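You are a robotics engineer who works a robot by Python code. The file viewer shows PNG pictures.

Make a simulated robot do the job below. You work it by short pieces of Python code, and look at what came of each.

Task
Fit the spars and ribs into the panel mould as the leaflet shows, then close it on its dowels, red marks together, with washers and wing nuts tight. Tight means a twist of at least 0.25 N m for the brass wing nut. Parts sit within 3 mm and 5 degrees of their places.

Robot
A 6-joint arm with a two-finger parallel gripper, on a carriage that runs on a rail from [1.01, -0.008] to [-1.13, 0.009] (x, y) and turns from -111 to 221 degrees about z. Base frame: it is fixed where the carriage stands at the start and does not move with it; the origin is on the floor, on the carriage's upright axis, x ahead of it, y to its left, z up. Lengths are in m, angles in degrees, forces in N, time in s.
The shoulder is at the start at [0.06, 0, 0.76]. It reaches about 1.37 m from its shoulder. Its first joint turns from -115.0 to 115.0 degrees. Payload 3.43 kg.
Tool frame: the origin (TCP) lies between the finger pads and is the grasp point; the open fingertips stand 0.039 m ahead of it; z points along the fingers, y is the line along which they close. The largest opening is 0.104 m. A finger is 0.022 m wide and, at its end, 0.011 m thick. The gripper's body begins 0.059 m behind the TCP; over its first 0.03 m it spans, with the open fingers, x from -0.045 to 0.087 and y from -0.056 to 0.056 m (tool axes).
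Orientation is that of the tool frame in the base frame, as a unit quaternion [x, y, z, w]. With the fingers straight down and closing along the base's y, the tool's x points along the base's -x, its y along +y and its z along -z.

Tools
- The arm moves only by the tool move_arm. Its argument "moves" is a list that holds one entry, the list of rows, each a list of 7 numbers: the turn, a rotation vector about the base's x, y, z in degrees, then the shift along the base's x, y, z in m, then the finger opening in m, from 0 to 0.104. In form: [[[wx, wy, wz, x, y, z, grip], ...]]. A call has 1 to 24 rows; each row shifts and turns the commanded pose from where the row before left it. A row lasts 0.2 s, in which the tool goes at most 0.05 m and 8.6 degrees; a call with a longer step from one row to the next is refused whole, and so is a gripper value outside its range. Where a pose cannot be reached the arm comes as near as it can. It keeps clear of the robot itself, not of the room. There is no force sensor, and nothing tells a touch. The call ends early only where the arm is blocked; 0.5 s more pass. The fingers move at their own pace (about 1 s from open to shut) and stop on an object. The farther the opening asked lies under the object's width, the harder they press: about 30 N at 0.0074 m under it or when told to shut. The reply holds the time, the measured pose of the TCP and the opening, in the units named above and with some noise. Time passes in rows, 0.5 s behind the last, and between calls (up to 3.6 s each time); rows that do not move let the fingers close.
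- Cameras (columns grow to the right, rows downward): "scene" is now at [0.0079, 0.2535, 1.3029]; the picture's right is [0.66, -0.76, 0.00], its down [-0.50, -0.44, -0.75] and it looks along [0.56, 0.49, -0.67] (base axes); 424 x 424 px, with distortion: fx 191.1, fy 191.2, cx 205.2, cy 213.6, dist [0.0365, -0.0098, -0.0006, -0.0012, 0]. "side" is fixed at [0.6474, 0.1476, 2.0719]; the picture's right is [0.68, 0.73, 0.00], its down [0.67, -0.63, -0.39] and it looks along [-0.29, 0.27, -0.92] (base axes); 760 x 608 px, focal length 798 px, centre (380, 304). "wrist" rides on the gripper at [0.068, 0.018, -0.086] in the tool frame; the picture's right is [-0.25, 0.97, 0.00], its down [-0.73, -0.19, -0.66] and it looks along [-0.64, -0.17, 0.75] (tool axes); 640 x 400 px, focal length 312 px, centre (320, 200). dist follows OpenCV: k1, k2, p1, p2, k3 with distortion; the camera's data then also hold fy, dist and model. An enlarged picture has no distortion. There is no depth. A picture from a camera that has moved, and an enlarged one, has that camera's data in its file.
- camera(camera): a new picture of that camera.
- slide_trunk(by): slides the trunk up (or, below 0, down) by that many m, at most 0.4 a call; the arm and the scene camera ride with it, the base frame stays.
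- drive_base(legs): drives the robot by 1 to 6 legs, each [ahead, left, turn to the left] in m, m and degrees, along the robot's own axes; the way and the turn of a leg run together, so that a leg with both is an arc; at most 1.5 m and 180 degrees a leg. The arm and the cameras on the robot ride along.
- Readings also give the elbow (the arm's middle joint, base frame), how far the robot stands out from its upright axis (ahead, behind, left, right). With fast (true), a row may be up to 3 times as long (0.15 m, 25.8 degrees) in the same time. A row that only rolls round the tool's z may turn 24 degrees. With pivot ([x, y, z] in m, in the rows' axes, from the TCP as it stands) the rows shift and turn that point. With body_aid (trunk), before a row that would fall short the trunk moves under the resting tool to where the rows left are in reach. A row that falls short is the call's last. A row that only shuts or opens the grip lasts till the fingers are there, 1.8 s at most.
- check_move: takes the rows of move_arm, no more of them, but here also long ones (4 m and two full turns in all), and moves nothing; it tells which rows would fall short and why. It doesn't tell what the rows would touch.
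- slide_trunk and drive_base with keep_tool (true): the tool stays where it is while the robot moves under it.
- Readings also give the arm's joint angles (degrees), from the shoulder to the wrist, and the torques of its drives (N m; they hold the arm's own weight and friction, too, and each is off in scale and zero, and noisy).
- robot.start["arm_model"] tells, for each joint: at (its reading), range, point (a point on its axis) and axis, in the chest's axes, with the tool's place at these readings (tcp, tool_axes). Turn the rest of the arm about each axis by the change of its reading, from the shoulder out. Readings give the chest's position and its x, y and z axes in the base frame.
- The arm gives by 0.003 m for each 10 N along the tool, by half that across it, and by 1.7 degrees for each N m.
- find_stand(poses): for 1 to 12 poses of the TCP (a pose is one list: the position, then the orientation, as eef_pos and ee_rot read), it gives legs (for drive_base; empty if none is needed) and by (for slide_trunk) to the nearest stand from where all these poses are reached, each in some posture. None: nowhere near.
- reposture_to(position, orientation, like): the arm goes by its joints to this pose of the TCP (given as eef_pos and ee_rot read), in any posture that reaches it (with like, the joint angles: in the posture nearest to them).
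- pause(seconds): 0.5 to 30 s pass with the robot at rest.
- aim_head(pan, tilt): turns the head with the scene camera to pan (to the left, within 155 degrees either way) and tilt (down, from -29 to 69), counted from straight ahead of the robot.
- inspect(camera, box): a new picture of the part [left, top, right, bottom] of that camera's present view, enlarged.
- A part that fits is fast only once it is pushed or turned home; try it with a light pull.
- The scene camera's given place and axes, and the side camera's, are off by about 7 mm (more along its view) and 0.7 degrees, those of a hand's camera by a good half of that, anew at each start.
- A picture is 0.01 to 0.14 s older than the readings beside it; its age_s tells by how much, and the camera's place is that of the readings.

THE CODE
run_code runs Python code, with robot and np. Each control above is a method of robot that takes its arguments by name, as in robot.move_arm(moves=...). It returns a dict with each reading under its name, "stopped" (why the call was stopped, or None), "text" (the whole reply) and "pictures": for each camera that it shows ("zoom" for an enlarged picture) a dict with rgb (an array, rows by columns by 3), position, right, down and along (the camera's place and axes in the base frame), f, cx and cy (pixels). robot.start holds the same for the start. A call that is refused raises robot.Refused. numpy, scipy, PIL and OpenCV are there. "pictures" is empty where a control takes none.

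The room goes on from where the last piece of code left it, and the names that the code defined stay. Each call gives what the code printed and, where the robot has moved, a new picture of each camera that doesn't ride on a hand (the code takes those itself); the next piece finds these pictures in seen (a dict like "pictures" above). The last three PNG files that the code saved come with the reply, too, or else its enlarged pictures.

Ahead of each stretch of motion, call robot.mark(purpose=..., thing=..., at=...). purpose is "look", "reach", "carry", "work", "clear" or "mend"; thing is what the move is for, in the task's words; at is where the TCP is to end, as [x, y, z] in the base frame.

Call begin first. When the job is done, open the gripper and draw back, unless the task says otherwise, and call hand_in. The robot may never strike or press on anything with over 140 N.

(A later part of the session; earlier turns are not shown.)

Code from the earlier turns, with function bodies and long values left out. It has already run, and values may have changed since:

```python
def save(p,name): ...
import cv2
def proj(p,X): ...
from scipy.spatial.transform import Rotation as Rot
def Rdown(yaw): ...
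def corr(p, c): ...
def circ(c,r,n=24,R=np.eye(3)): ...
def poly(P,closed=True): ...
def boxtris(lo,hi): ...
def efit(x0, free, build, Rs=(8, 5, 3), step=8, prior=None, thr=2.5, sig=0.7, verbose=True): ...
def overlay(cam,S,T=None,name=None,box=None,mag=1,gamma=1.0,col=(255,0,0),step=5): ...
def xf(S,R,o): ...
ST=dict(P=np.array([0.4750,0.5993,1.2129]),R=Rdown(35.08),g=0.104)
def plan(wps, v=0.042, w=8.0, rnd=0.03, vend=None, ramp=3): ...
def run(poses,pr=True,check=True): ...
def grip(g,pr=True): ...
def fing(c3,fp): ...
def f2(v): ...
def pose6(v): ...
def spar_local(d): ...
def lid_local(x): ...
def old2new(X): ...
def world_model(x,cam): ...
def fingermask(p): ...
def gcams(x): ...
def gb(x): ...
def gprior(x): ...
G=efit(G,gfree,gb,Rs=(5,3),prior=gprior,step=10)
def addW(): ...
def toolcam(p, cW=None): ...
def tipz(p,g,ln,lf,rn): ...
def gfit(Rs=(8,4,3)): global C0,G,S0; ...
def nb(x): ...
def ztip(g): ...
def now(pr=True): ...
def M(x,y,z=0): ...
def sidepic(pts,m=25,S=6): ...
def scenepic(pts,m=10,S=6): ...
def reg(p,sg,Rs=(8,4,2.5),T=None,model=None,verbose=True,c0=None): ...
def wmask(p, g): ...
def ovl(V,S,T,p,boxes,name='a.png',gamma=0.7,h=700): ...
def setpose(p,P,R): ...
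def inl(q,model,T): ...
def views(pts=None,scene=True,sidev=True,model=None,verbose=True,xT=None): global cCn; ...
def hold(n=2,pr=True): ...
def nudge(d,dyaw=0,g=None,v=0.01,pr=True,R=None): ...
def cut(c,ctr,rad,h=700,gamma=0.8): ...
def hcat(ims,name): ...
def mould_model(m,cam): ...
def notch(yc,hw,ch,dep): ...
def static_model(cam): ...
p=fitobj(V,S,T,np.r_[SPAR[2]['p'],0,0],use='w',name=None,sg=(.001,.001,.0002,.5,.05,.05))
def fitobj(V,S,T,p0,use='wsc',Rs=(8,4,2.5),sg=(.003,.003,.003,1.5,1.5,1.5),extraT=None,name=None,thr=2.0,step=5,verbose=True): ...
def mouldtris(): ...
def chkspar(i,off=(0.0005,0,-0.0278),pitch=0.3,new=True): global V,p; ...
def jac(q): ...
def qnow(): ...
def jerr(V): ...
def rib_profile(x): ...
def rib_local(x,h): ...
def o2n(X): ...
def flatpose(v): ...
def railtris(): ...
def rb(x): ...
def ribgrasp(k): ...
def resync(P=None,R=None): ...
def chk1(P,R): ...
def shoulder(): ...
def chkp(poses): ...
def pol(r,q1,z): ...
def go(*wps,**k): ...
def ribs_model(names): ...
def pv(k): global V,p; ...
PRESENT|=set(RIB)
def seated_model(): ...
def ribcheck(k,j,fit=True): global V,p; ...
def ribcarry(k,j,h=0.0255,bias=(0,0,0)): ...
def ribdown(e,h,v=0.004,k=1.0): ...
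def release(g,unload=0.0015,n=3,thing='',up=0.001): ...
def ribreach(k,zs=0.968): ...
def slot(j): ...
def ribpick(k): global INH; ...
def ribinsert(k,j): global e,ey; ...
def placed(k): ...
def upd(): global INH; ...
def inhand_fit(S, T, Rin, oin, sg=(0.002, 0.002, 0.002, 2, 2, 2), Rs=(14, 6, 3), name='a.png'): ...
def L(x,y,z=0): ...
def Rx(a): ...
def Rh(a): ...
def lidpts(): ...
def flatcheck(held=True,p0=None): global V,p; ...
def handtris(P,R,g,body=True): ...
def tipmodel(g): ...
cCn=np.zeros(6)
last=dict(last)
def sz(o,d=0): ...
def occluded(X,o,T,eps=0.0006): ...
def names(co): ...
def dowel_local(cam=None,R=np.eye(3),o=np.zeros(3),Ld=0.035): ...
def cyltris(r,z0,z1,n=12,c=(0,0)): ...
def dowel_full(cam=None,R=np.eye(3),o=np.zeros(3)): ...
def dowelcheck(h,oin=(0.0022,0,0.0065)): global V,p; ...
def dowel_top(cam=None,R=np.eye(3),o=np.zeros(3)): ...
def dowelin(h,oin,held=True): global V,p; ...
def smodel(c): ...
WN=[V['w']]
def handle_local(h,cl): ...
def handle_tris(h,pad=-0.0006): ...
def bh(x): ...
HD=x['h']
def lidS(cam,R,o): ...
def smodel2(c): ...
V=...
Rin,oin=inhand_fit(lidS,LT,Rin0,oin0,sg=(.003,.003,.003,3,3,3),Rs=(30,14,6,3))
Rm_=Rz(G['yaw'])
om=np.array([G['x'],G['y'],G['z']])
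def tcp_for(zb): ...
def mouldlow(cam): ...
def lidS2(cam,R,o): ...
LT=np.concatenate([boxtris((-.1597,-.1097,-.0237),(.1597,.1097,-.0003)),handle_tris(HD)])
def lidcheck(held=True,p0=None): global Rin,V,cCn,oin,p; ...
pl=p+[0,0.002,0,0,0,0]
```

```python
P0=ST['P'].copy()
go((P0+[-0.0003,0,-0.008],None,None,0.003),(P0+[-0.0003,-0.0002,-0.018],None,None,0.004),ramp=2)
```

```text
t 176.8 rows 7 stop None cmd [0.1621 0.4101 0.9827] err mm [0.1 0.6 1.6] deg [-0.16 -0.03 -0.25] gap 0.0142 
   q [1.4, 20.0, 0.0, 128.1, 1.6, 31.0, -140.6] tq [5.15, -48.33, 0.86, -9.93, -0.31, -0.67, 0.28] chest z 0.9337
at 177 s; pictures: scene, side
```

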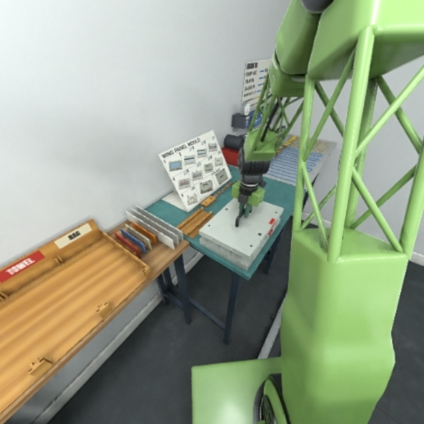

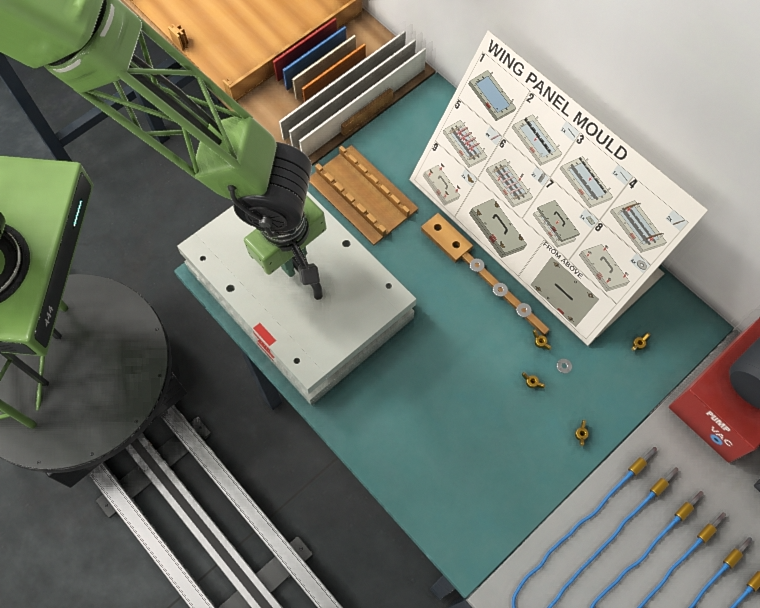

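```python
lidcheck(False,p+[0,0,-0.018,0,0,0])
```

```text
n [324] med [0.27]
   reg [ 0.001  -0.001  -0.0003 -0.0012  0.0002  0.0007] sd [0.0005 0.0004 0.0004 0.0005 0.0005 0.0005]
n [1207, 517] med [0.2, 0.23]
pose [ 0.1626  0.4084  0.9424 -0.367  -0.1795 -1.6923] sd mm [0.09 0.09 0.11] [0.02 0.02 0.02] slack mm [array([ 0.09, -0.01,  0.11]), array([-0.37,  0.02, -0.43])]
by fit: off [ 0.91  0.69 28.57] [-0.02 -0.18 -1.69]
  hole -1 -1 [ 0.94  0.07 30.96]
  hole 1 -1 [ 0.94 -0.02 31.69]
  hole -1 1 [ 1.03 -0.01 25.47]
  hole 1 1 [ 1.03 -0.11 26.19]
at 177 s; pictures: a.png, b.png
```

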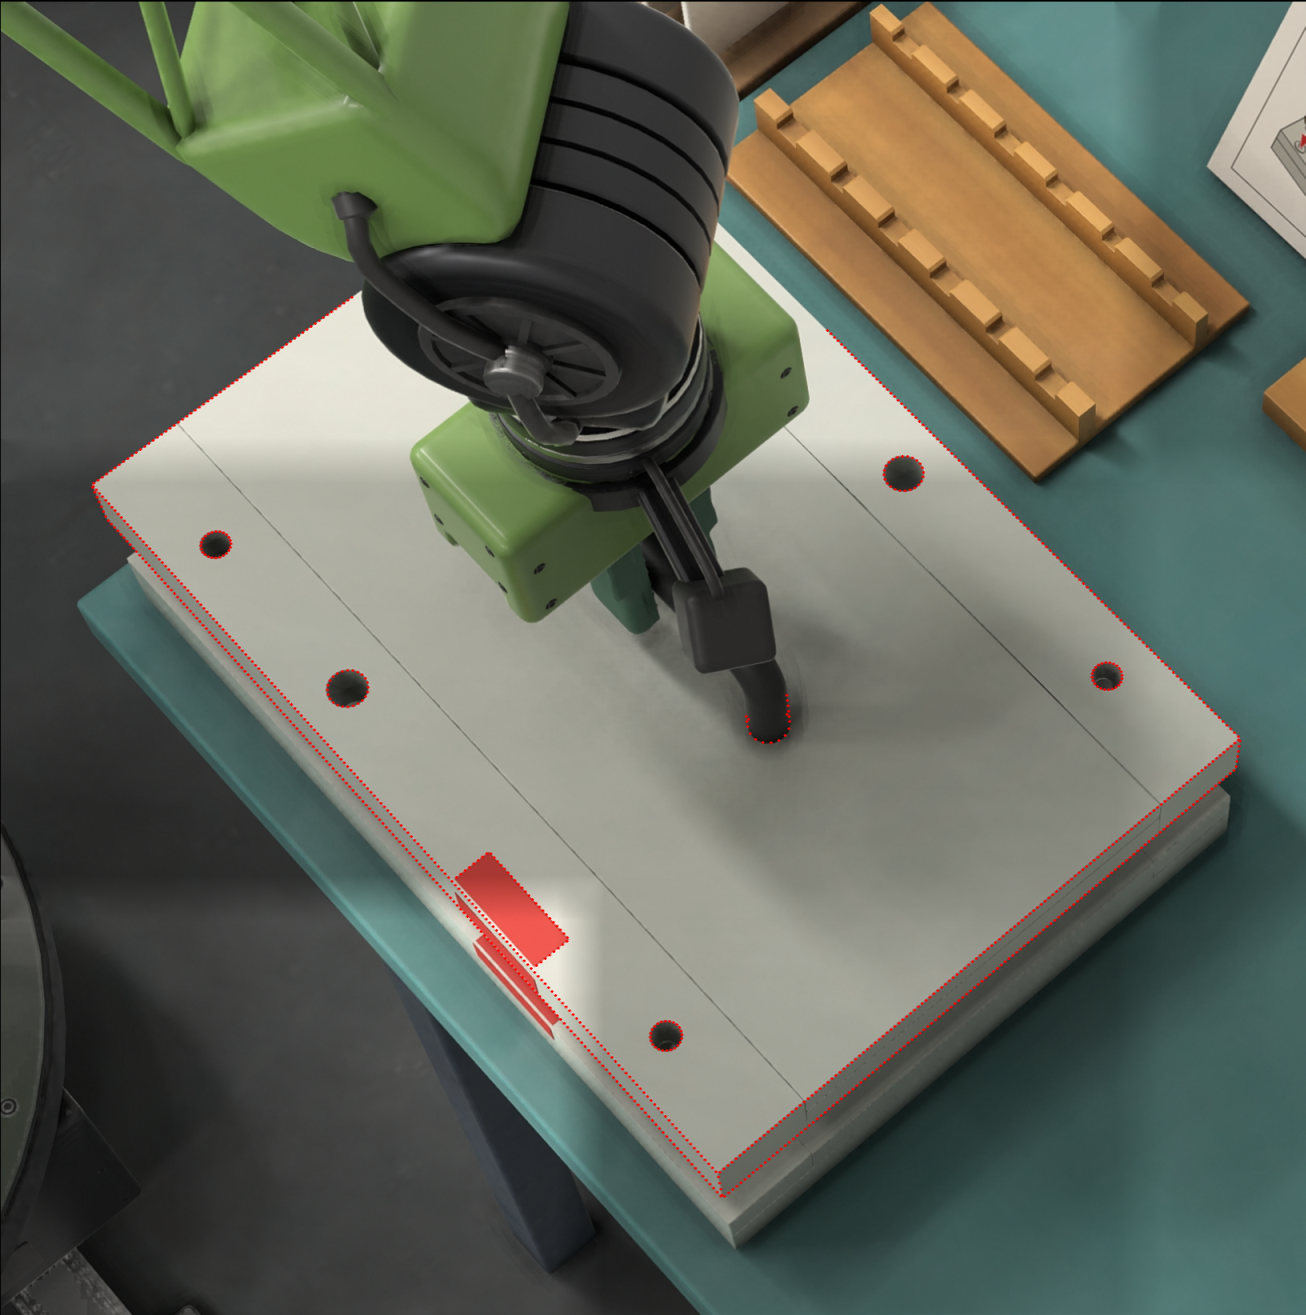

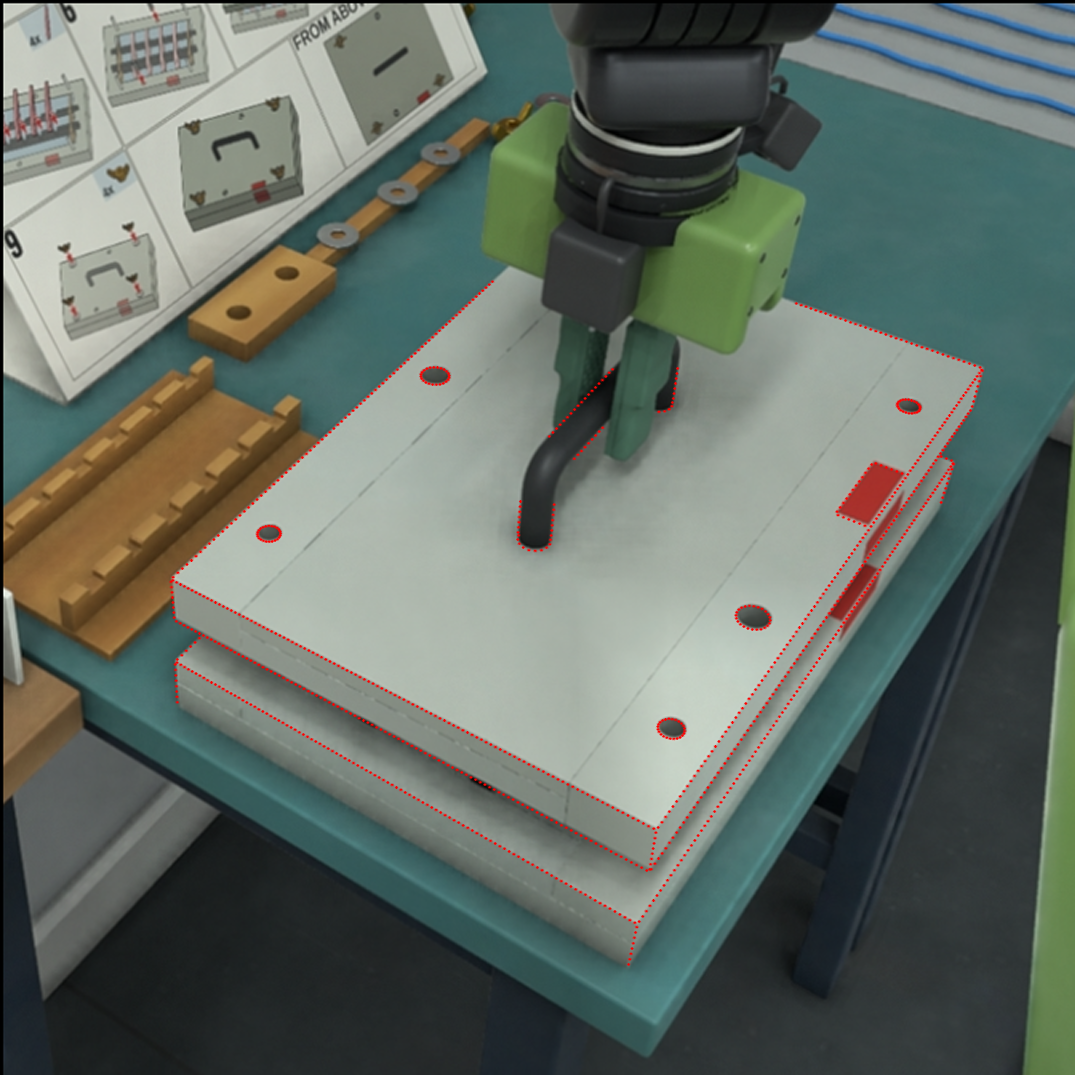

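```python
P0=ST['P'].copy()
run(plan([(P0+[-0.0007,-0.0003,-0.006],None,None,0.004),(P0+[-0.0007,-0.0008,-0.022],None,None,0.005),(P0+[-0.0007,-0.0016,-0.0305],None,None,0.003)],ramp=2),check=False)
```

```text
t 178.7 rows 9 stop None cmd [0.1614 0.4085 0.9522] err mm [-0.6  0.6  4. ] deg [-0.05 -0.03 -0.37] gap 0.0142 
   q [1.4, 22.2, 0.0, 129.8, 1.9, 27.0, -141.0] tq [4.22, -45.21, 0.54, -5.98, -0.02, -0.28, -0.15] chest z 0.9339
at 179 s; pictures: scene, side
```

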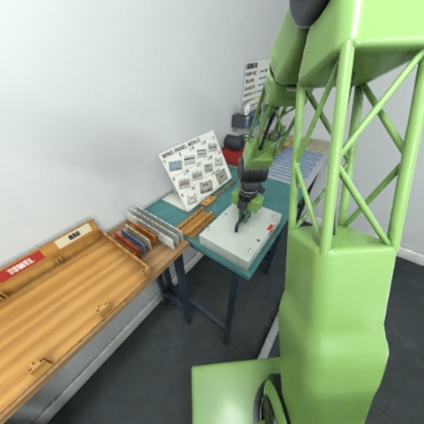

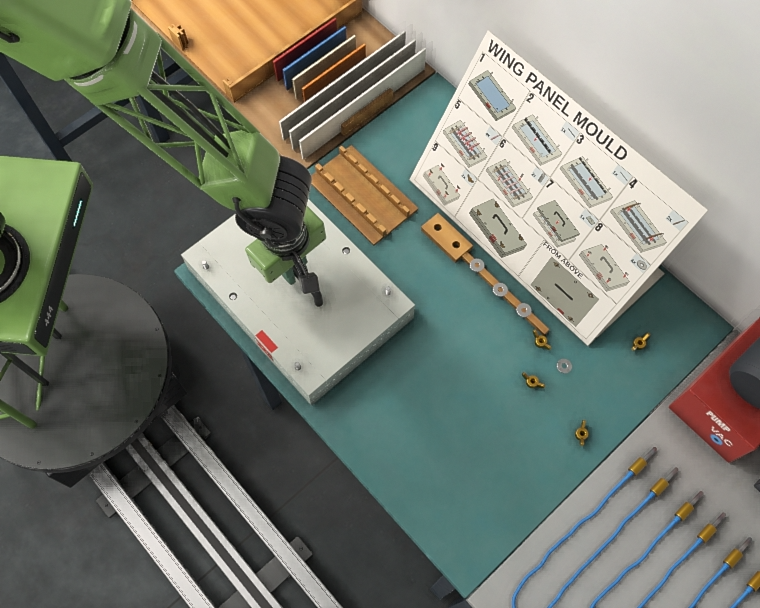

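```python
lidcheck(False,np.r_[om+[0,0,0.0245],G['yaw'],0,0])
```

```text
n [218] med [0.33]
   reg [ 0.0002 -0.0004  0.0005 -0.0007  0.0009 -0.0002] sd [0.0005 0.0005 0.0004 0.0005 0.0005 0.0006]
n [1184, 428] med [0.2, 0.23]
pose [ 0.1612  0.4081  0.9133 -0.3526  0.0037  0.1564] sd mm [0.1  0.09 0.11] [0.02 0.02 0.02] slack mm [array([0.07, 0.03, 0.14]), array([-0.25, -0.13, -0.53])]
by fit: off [-0.5   0.38 -0.55] [-0.01  0.    0.16]
  hole -1 -1 [-0.52  0.47 -0.8 ]
  hole 1 -1 [-0.52  0.43 -0.81]
  hole -1 1 [-0.49  0.46 -0.29]
  hole 1 1 [-0.49  0.43 -0.3 ]
at 179 s; pictures: a.png, b.png
```

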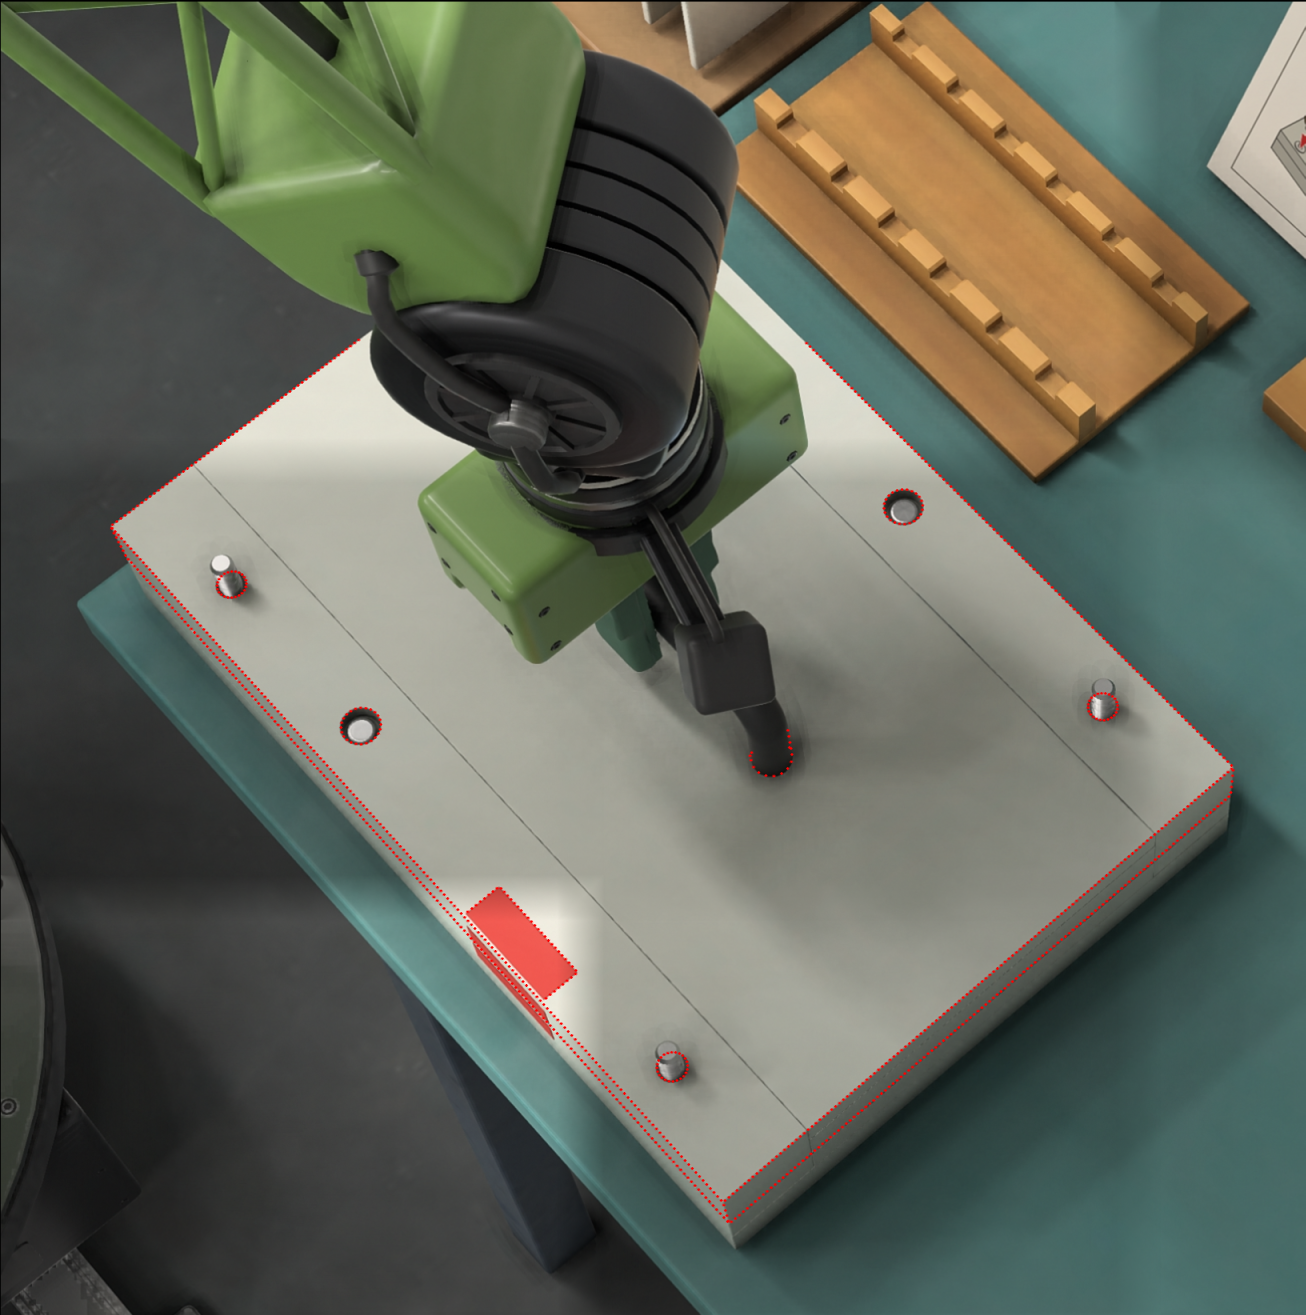

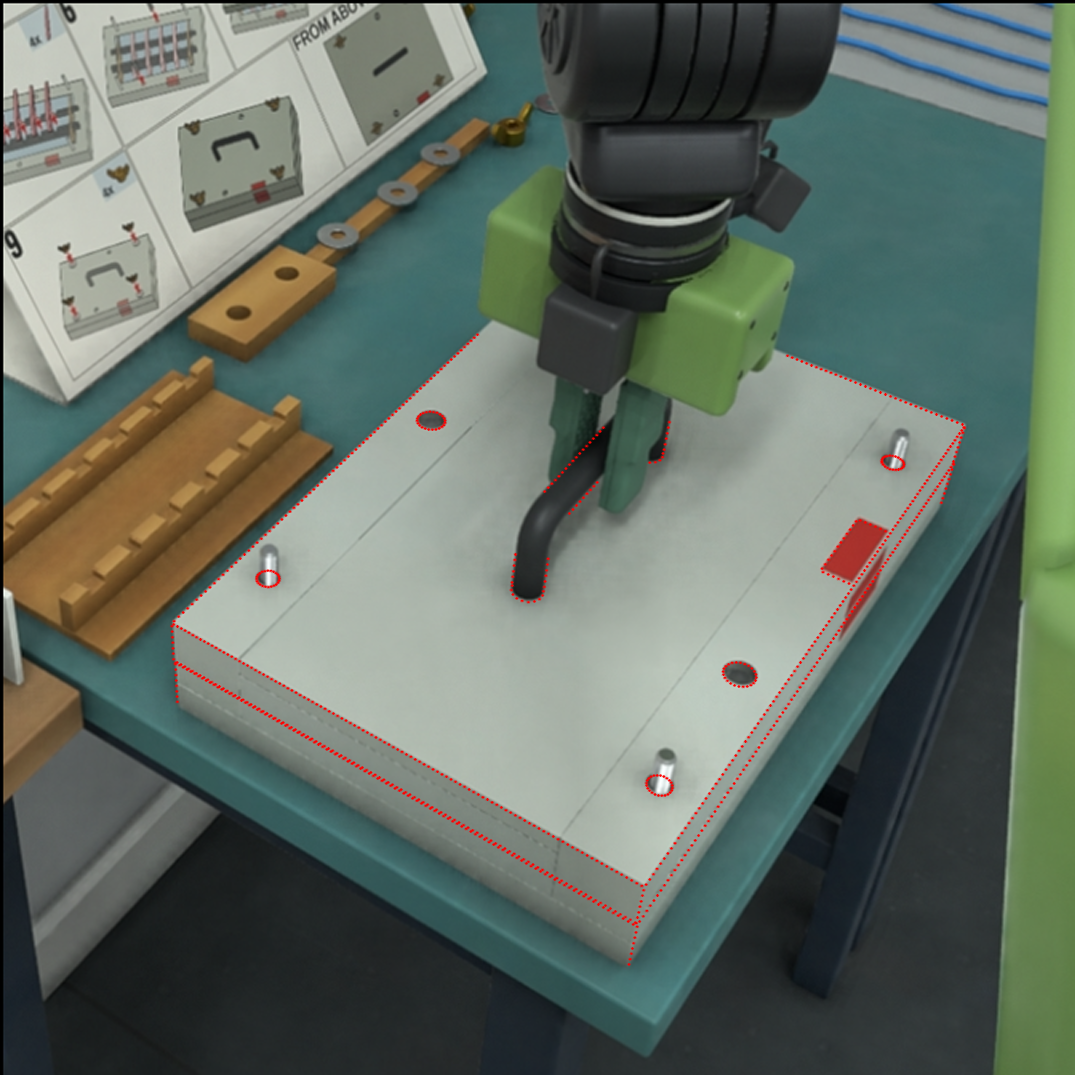

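```python
G['lid']=np.array([0.1612,0.4081,0.9136,-0.353]);Rl,ol=pose6(G['lid'])
NUT={'A':np.array([0.493,0.638,0.872,0.]),'B':np.array([0.53,0.58,0.872,18.]),'C':np.array([0.64,0.575,0.872,-53.]),'D':np.array([0.60,0.757,0.872,90.])}
psn=sidepic([NUT[k][:3]+[a,b_,0] for k in NUT for a in(-.03,.03) for b_ in(-.03,.03)],5)
gc_=gcams(G)
NC=[psn,gc_[1],gc_[2],gc_[3],gc_[4],WN[0],WN[1]]
for k in 'AB':
    ims=[]
    for c in NC:
        uv=proj(c,NUT[k][:3])
        if 0<uv[0]<c['rgb'].shape[1] and 0<uv[1]<c['rgb'].shape[0] and (NUT[k][:3]-c['position'])@c['along']>0: ims.append(cut(c,NUT[k][:3],0.03,h=480)['rgb'])
    print(k,len(ims))
    ims=[np.pad(i,((0,490-i.shape[0]),(0,490-i.shape[1]),(0,0))) for i in ims]
    while len(ims)%4: ims.append(np.zeros_like(ims[0]))
    save(np.vstack([np.hstack(ims[i:i+4]) for i in range(0,len(ims),4)]),k.lower()+'.png')
```

```text
A 6
B 5
at 179 s; pictures: a.png, b.png
```

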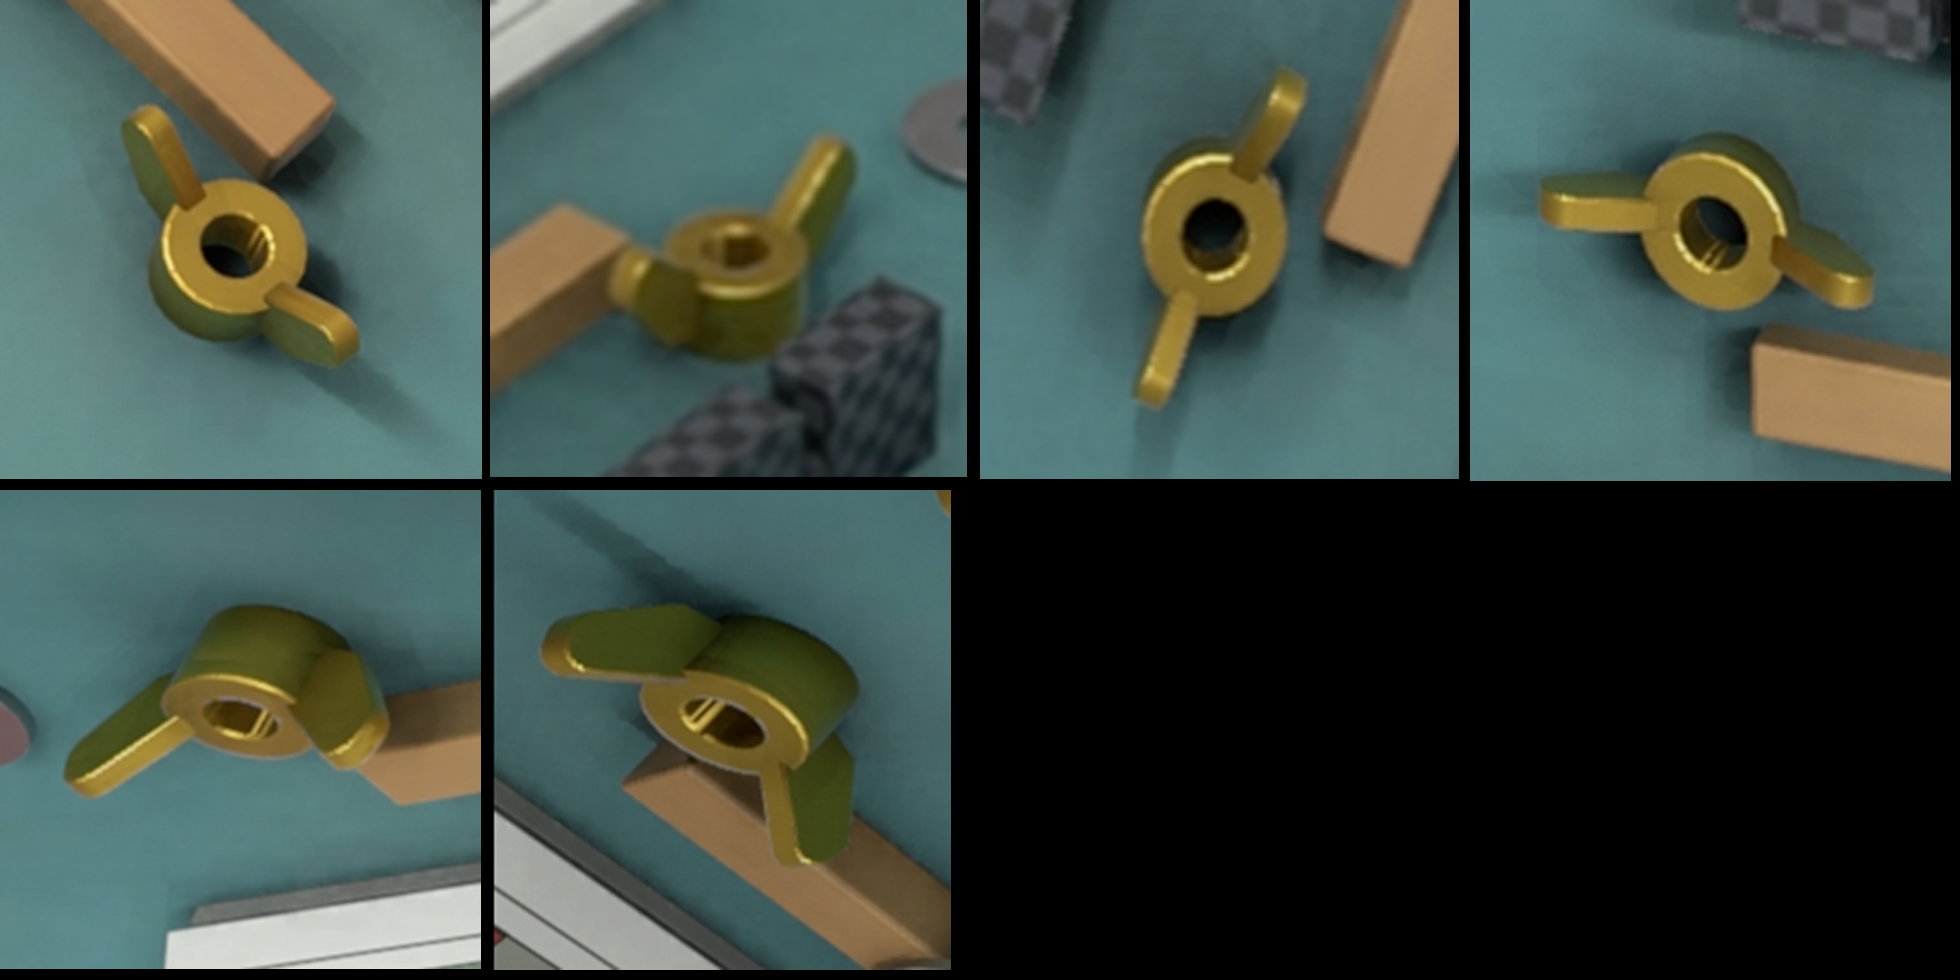

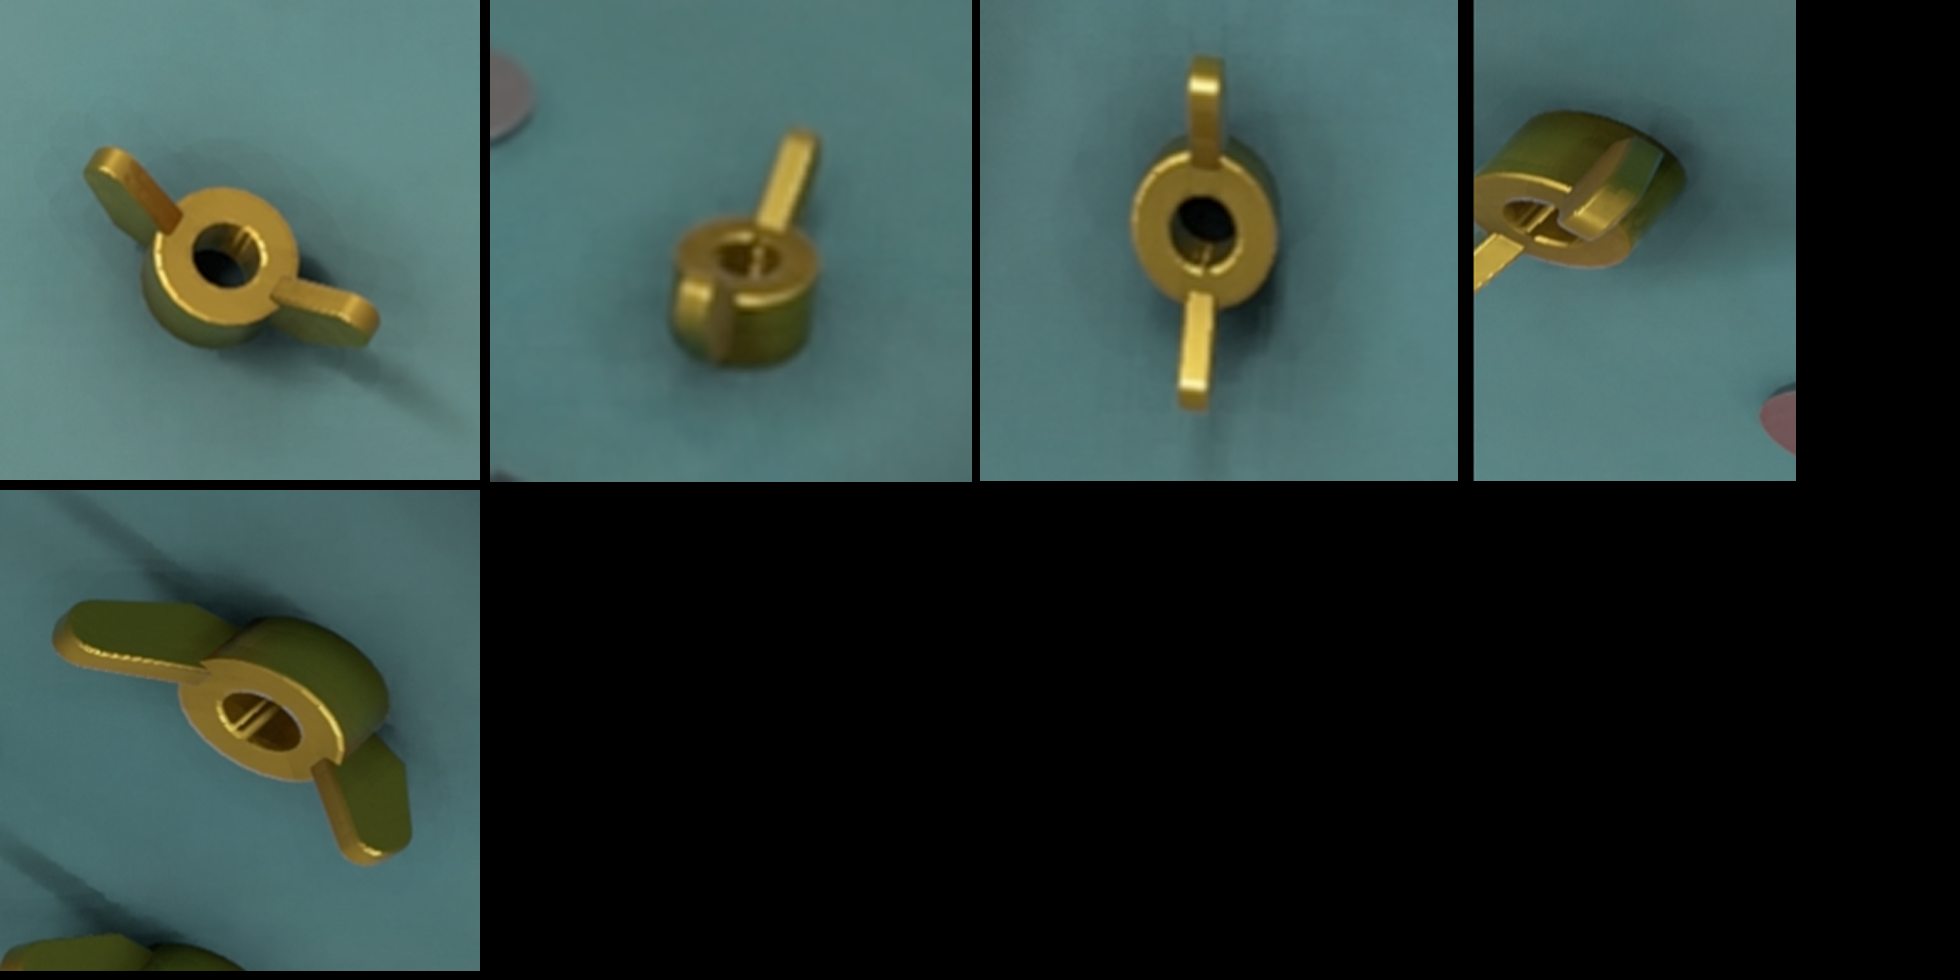

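```python
robot.mark(purpose='clear',thing='lid',at=[0.1614,0.4085,1.0])
P0=ST['P'].copy()
run([(P0+[0,0,0.0005*i],ST['R'],0.034) for i in (1,2,3)],check=False)
robot.mark(purpose='reach',thing='washer',at=[0.3283,0.6567,0.8925])
w=G['w1']
go((P0+[0,0,0.05],None,0.034,0.025),((w[0],w[1]-0.004,0.975),Rdown(180),0.034),((w[0],w[1]+0.0003,0.908),None,0.034,0.02),rnd=0.025)
```

```text
t 180.0 rows 3 stop None cmd [0.1614 0.4085 0.9537] err mm [-1.1  0.9  1.5] deg [-0.05 -0.03 -0.37] gap 0.0337 
   q [1.4, 22.2, 0.0, 129.9, 1.8, 26.9, -140.9] tq [5.27, -41.25, 1.11, -4.52, -0.31, -0.48, 0.21] chest z 0.9338
t 183.2 rows 14 stop None cmd [0.3283 0.657  0.908 ] err mm [ 0.5 -0.3 -0.7] deg [-0.46  0.   -0.11] gap 0.0337 
   q [-4.3, 42.1, 0.0, 92.6, -0.4, 45.6, -133.7] tq [5.49, -63.13, 1.11, -7.36, -0.31, -0.56, 0.16] chest z 0.9338
at 183 s; pictures: scene, side
```

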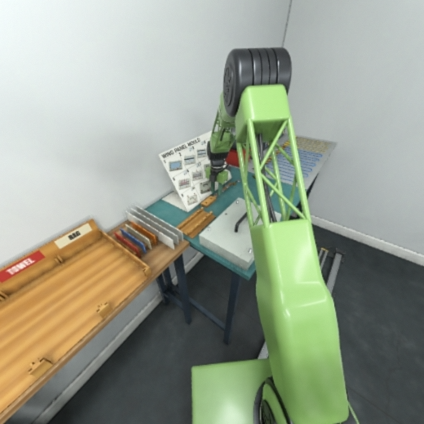

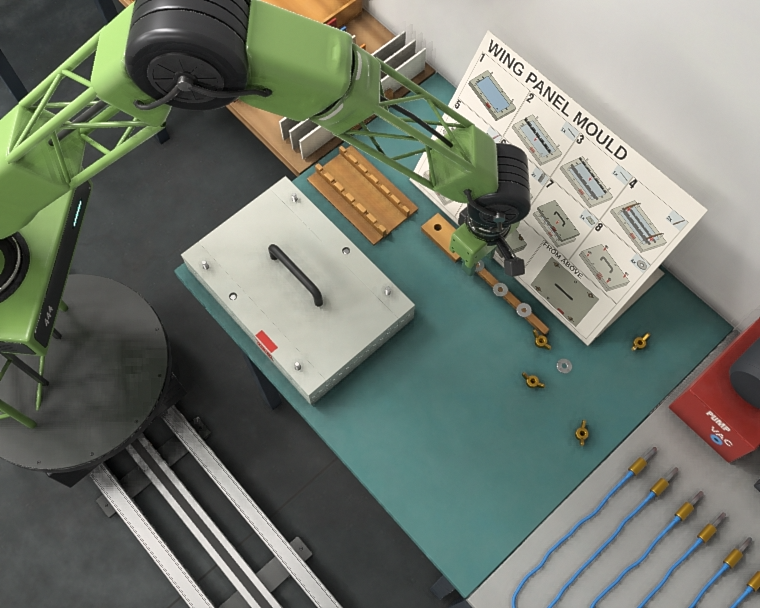

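```python
STUD={'NL':M(-.115,-.093,0.041),'NR':M(.115,-.093,0.041),'FL':M(-.115,.093,0.041),'FR':M(.115,.093,0.041)}
LTw=np.concatenate([xf(LT,Rl,ol),xf(boxtris((-.1597,-.1097,-.03),(.1597,.1097,0)),Rm_,om)]+[cyltris(0.0036,0.9136,0.9303,8,s_[:2]) for s_ in STUD.values()])
WON={}
def cmodel(cam):
    Lh,Wd=0.16,0.11
    S=[poly([(-Lh,-Wd,0),(Lh,-Wd,0),(Lh,Wd,0),(-Lh,Wd,0)]),poly([(0.03,-0.109,0),(0.03,-0.095,0),(0.07,-0.095,0),(0.07,-0.109,0)],False),circ((0.015,0.093,0),G['lR']),circ((-0.045,-0.093,0),G['lR']),handle_local(HD,dict(position=Rl.T@(cam['position']-ol)))]
    S=[xf(np.concatenate(S),Rl,ol)]
    for k,s_ in STUD.items():
        if k not in NON: S.append(circ(s_,G['str'],12))
    for k in('w1','w2','w3','w4'):
        if k in PRESENT: S+=[circ(G[k],G['wo']),circ(G[k],G['wi'],16)]
    for k in('bh1','bh2'): S.append(circ(G[k],G['bhr'],16))
    for k,v in WON.items(): S.append(circ(v,G['wo']))
    return np.concatenate(S)
NON=set()
def wlook(k):
    global V
    w=G[k]
    V=views([w+[a,b_,0] for a in(-.04,.04) for b_ in(-.04,.04)],verbose=False,model=cmodel,xT=LTw,scene=False)
    print('seen-cmd',((V['P']-ST['P'])*1000).round(2),Rot.from_matrix(V['R']@ST['R'].T).as_rotvec(degrees=True).round(2),'to washer',((V['P']-w)*1000).round(2),'readings',((np.array(last['eef_pos'])-w)*1000).round(1),((now(False)[0]-w)*1000).round(1))
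    overlay(V['w'],cmodel(V['w']),np.concatenate([V['w']['T'],LTw]),'a.png',mag=0.8)
wlook('w1')
```

```text
seen-cmd [-0.08 -0.89  0.38] [-0.37 -0.01 -0.1 ] to washer [-0.08 -0.59 36.43] readings [ 0.5 -0.  35.4] [ 0.2 -0.2 36.6]
at 183 s; pictures: a.png
```

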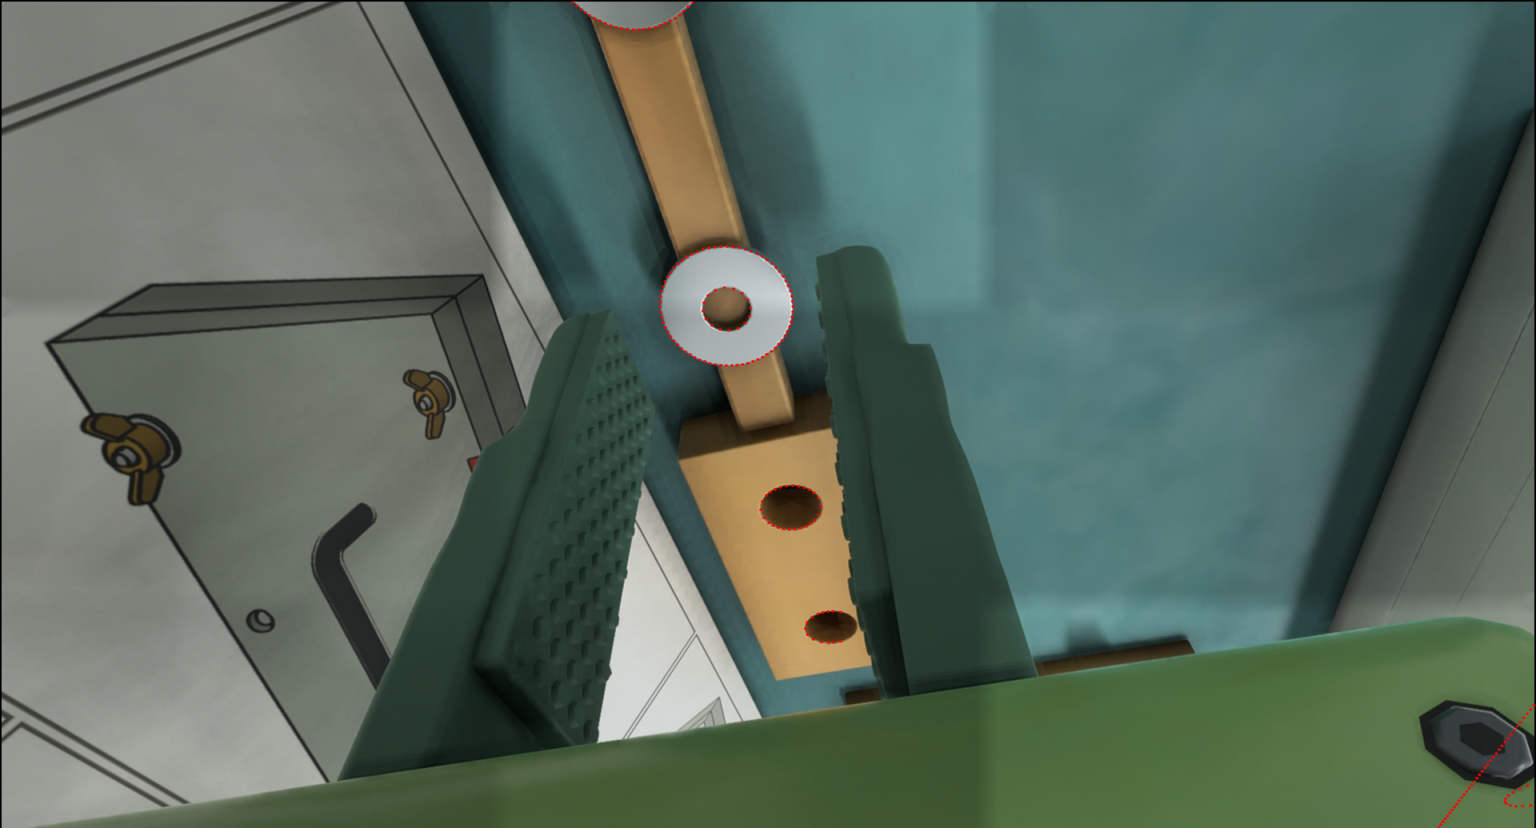

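```python
def wcarry(k,sk,zin=0.0225,bias=(0.0004,0.0006,-0.0005),via=None):
    PRESENT.discard(k);s_=STUD[sk];P1=ST['P'].copy()
    tg=s_+[0,0,0.003+zin]+np.array(bias)
    robot.mark(purpose='carry',thing='washer',at=[float(s_[0]),float(s_[1]),0.939])
    wps=[((P1[0],P1[1]-0.004,0.975),None,None,0.028)]+(via or [])+[(tg+[0,0,0.018],None,None),(tg,None,None,0.009)]
    go(*wps,rnd=0.03)
go(((w[0],w[1]+0.0007,0.8921),None,0.034,0.01))
r=grip(0.018);print(r['finger_gap'])
assert 0.021<r['finger_gap']<0.0255
wcarry('w1','FL')
```

```text
t 184.4 rows 4 stop None cmd [0.3283 0.6574 0.8921] err mm [-0.4 -0.1  1.6] deg [-0.46  0.   -0.11] gap 0.0337 
   q [-4.4, 43.0, 0.0, 93.1, -0.4, 44.2, -133.7] tq [4.7, -63.78, 0.45, -7.58, -0.4, -0.63, 0.18] chest z 0.9338
t 185.4 rows 1 stop None cmd [0.3283 0.6574 0.8921] err mm [-0.9 -0.2  1.5] deg [-0.46  0.   -0.11] gap 0.0239 
   q [-4.4, 42.9, 0.0, 93.0, -0.4, 44.3, -133.7] tq [5.24, -64.07, 0.49, -7.75, -0.35, -0.57, 0.11] chest z 0.9338
0.0239
t 188.7 rows 15 stop None cmd [0.0477 0.502  0.9559] err mm [ 0.2 -0.1  0.6] deg [-0.46  0.   -0.11] gap 0.0239 
   q [-14.1, 21.9, 0.0, 130.0, -0.5, 28.4, -123.8] tq [4.56, -41.54, 0.86, -4.49, -0.38, -0.52, 0.19] chest z 0.9338
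at 189 s; pictures: scene, side
```

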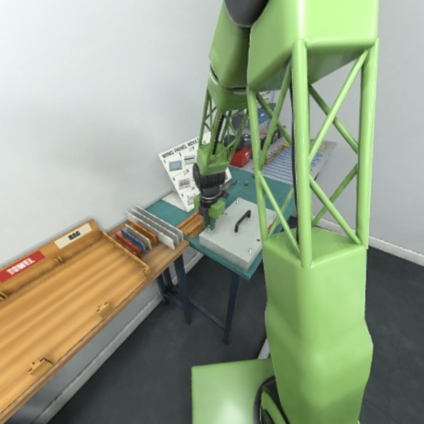

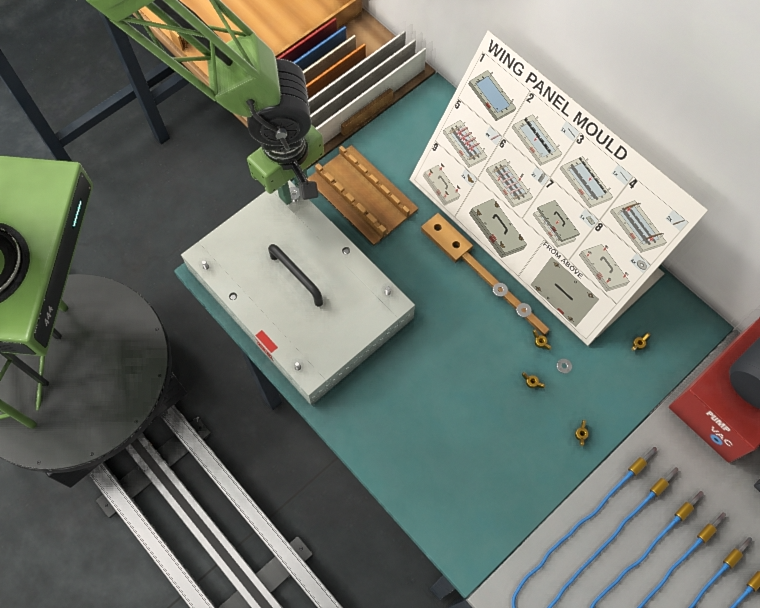

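```python
WS=np.concatenate([circ((0,0,0),G['wo'],32),circ((0,0,0),G['wi'],20),circ((0,0,-0.002),G['wo'],32)])
def ringtris(r0,r1,z,n=16):
    a=np.linspace(0,2*np.pi,n+1);c_,s_=np.cos(a),np.sin(a);T=[]
    for i in range(n):
        A_=[(r*c_[j],r*s_[j],z) for r in(r0,r1) for j in(i,i+1)];T+=[[A_[0],A_[1],A_[2]],[A_[1],A_[3],A_[2]]]
    return np.array(T)
WT=ringtris(0.0046,0.0121,-0.0002)
def wcheck(sk,oin=(0,0,0.0205)):
    global V,p
    s_=STUD[sk]
    og=np.array(last['eef_pos'])+ST['R']@np.array(oin)
    V=views([s_+[a,b_,c] for a in(-.03,.03) for b_ in(-.03,.03) for c in(-.02,.02)],verbose=False,model=cmodel,xT=np.concatenate([LTw,xf(ringtris(0.0036,0.0128,0),np.eye(3),og)]))
    og=V['P']+V['R']@np.array(oin)
    print('seen-cmd',((V['P']-ST['P'])*1000).round(2),Rot.from_matrix(V['R']@ST['R'].T).as_rotvec(degrees=True).round(2),'by hand: underside off',((og-[0,0,0.002]-s_)*1000).round(2))
    p=fitobj(V,WS,WT,np.r_[og,0,0,0],Rs=(12,6,3,2.5),sg=(.0015,.0005,.001,0.01,2,2),extraT=LTw,step=4)
    R,o=pose6(p)
    print('underside off',((o-[0,0,0.002]-s_)*1000).round(2),'tilt',p[4:].round(2),'in hand',(V['R'].T@(o-V['P'])*1000).round(2))
    ims=[overlay(cut(V[c],s_+[0,0,0.002],rad,h=620),np.concatenate([xf(WS,R,o),cmodel(V[c])]),np.concatenate([xf(WT,R,o),V[c]['T'],LTw]),step=9) for c,rad in(('w',0.022),('s',0.03),('c',0.03))]
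    hcat(ims,'a.png')
    return o-[0,0,0.002]-s_,V['R'].T@(o-V['P'])
e,oin=wcheck('FL')
```

```text
seen-cmd [-0.11 -1.01  1.88] [-0.38 -0.06 -0.12] by hand: underside off [ 0.31 -0.55  4.38]
n [165, 0, 36] med [0.55, None, 0.87]
pose [ 0.0477  0.5011  0.9356  0.0001 -2.2394  0.8612] sd mm [0.13 0.12 0.19] [0.01 0.24 0.28] slack mm [array([0.02, 0.03, 0.06]), array([-0., -0.,  0.]), array([-0.06, -0.1 , -0.11])]
underside off [ 0.46 -0.35  2.72] tilt [-2.24  0.86] in hand [ 0.15 -0.21 22.16]
at 189 s; pictures: a.png
```

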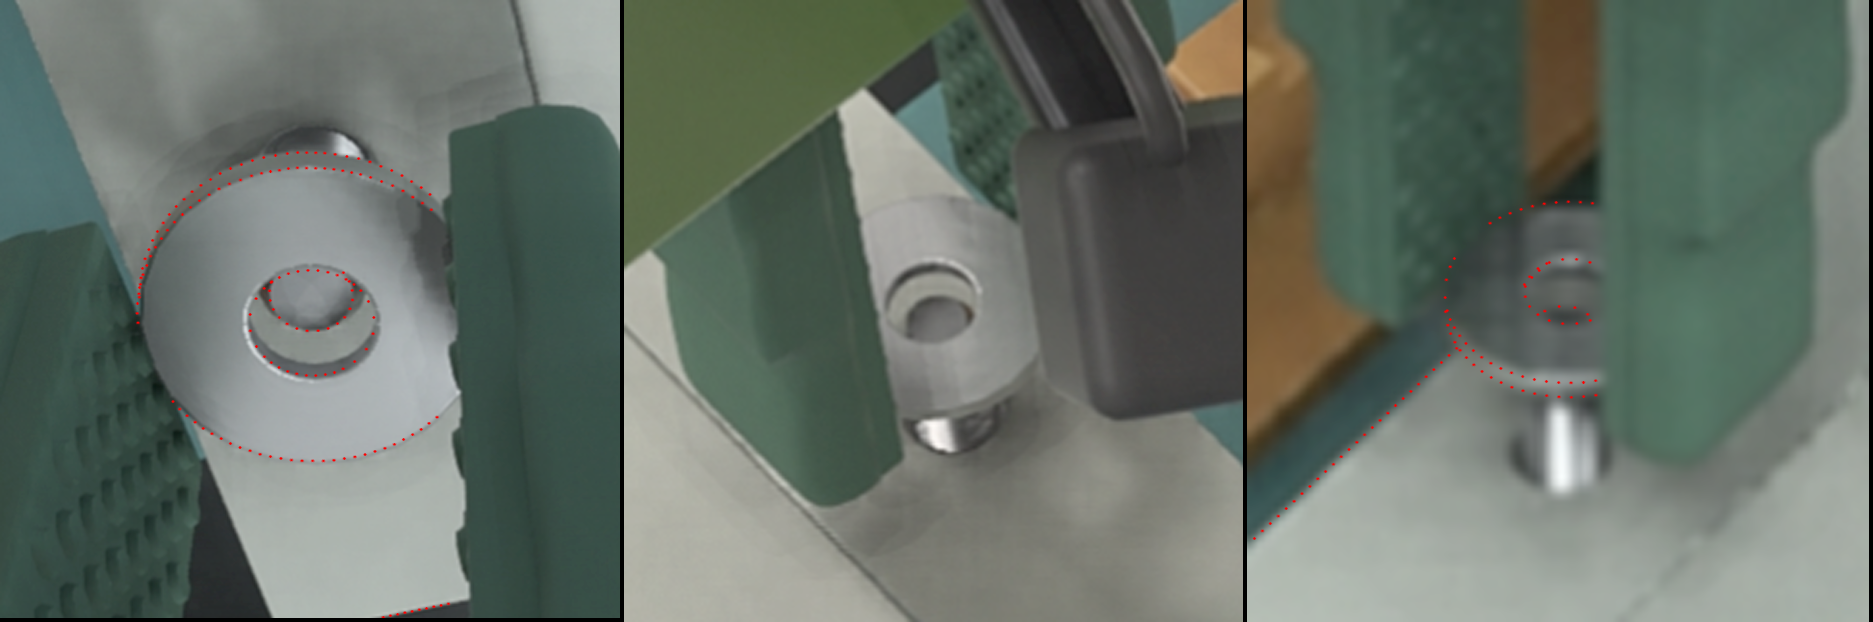

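```python
def wS(d): return np.concatenate([circ((0,0,0),d[0],32),circ((0,0,0),d[1],20),circ((0,0,-d[2]),d[0],32),circ((0,0,-d[2]),d[1],20)])
def wT(d): return np.concatenate([ringtris(d[1]+0.0002,d[0]-0.0001,-0.0002),ringtris(d[1]+0.0002,d[0]-0.0001,-d[2]/2)])
def greymask(c):
    from scipy.ndimage import binary_dilation
    r_=c['rgb'].astype(float);gm=(r_[...,1]>r_[...,0]*1.18+4)&(r_[...,1]>r_[...,2]*1.06)
    return ~cv2.dilate(cv2.morphologyEx(gm.astype(np.uint8),cv2.MORPH_OPEN,np.ones((3,3))),np.ones((5,5))).astype(bool)
Th=handtris(V['P'],V['R'],last['finger_gap'],False)
V['s']['mask']=greymask(V['s'])
def bw(x):
    R,o=pose6(np.r_[x['o'],0,x['t']]);return [(V[c],xf(wS(x['d']),R,o),np.concatenate([xf(wT(x['d']),R,o),Th])) for c in 'wsc']
x=efit(dict(o=p[:3].copy(),t=np.zeros(2),d=np.array([0.012,0.0046,0.002])),['o','t','d'],bw,Rs=(5,3,2.5),step=3)
print(x['o']-STUD['FL'],x['t'],x['d'].round(5),V['R'].T@(x['o']-V['P']))
hcat([overlay(cut(c,STUD['FL']+[0,0,0.002],0.02,h=620),np.concatenate([S,cmodel(c)]),np.concatenate([T,LTw]),step=9) for c,S,T in bw(x)],'a.png')
```

```text
n [272, 58, 47] med [0.46, 0.43, 0.57]
[ 0.0007 -0.0005  0.005 ] [-1.5245  0.7406] [0.0119 0.0046 0.0021] [ 0.0004 -0.      0.0219]
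at 189 s; pictures: a.png
```

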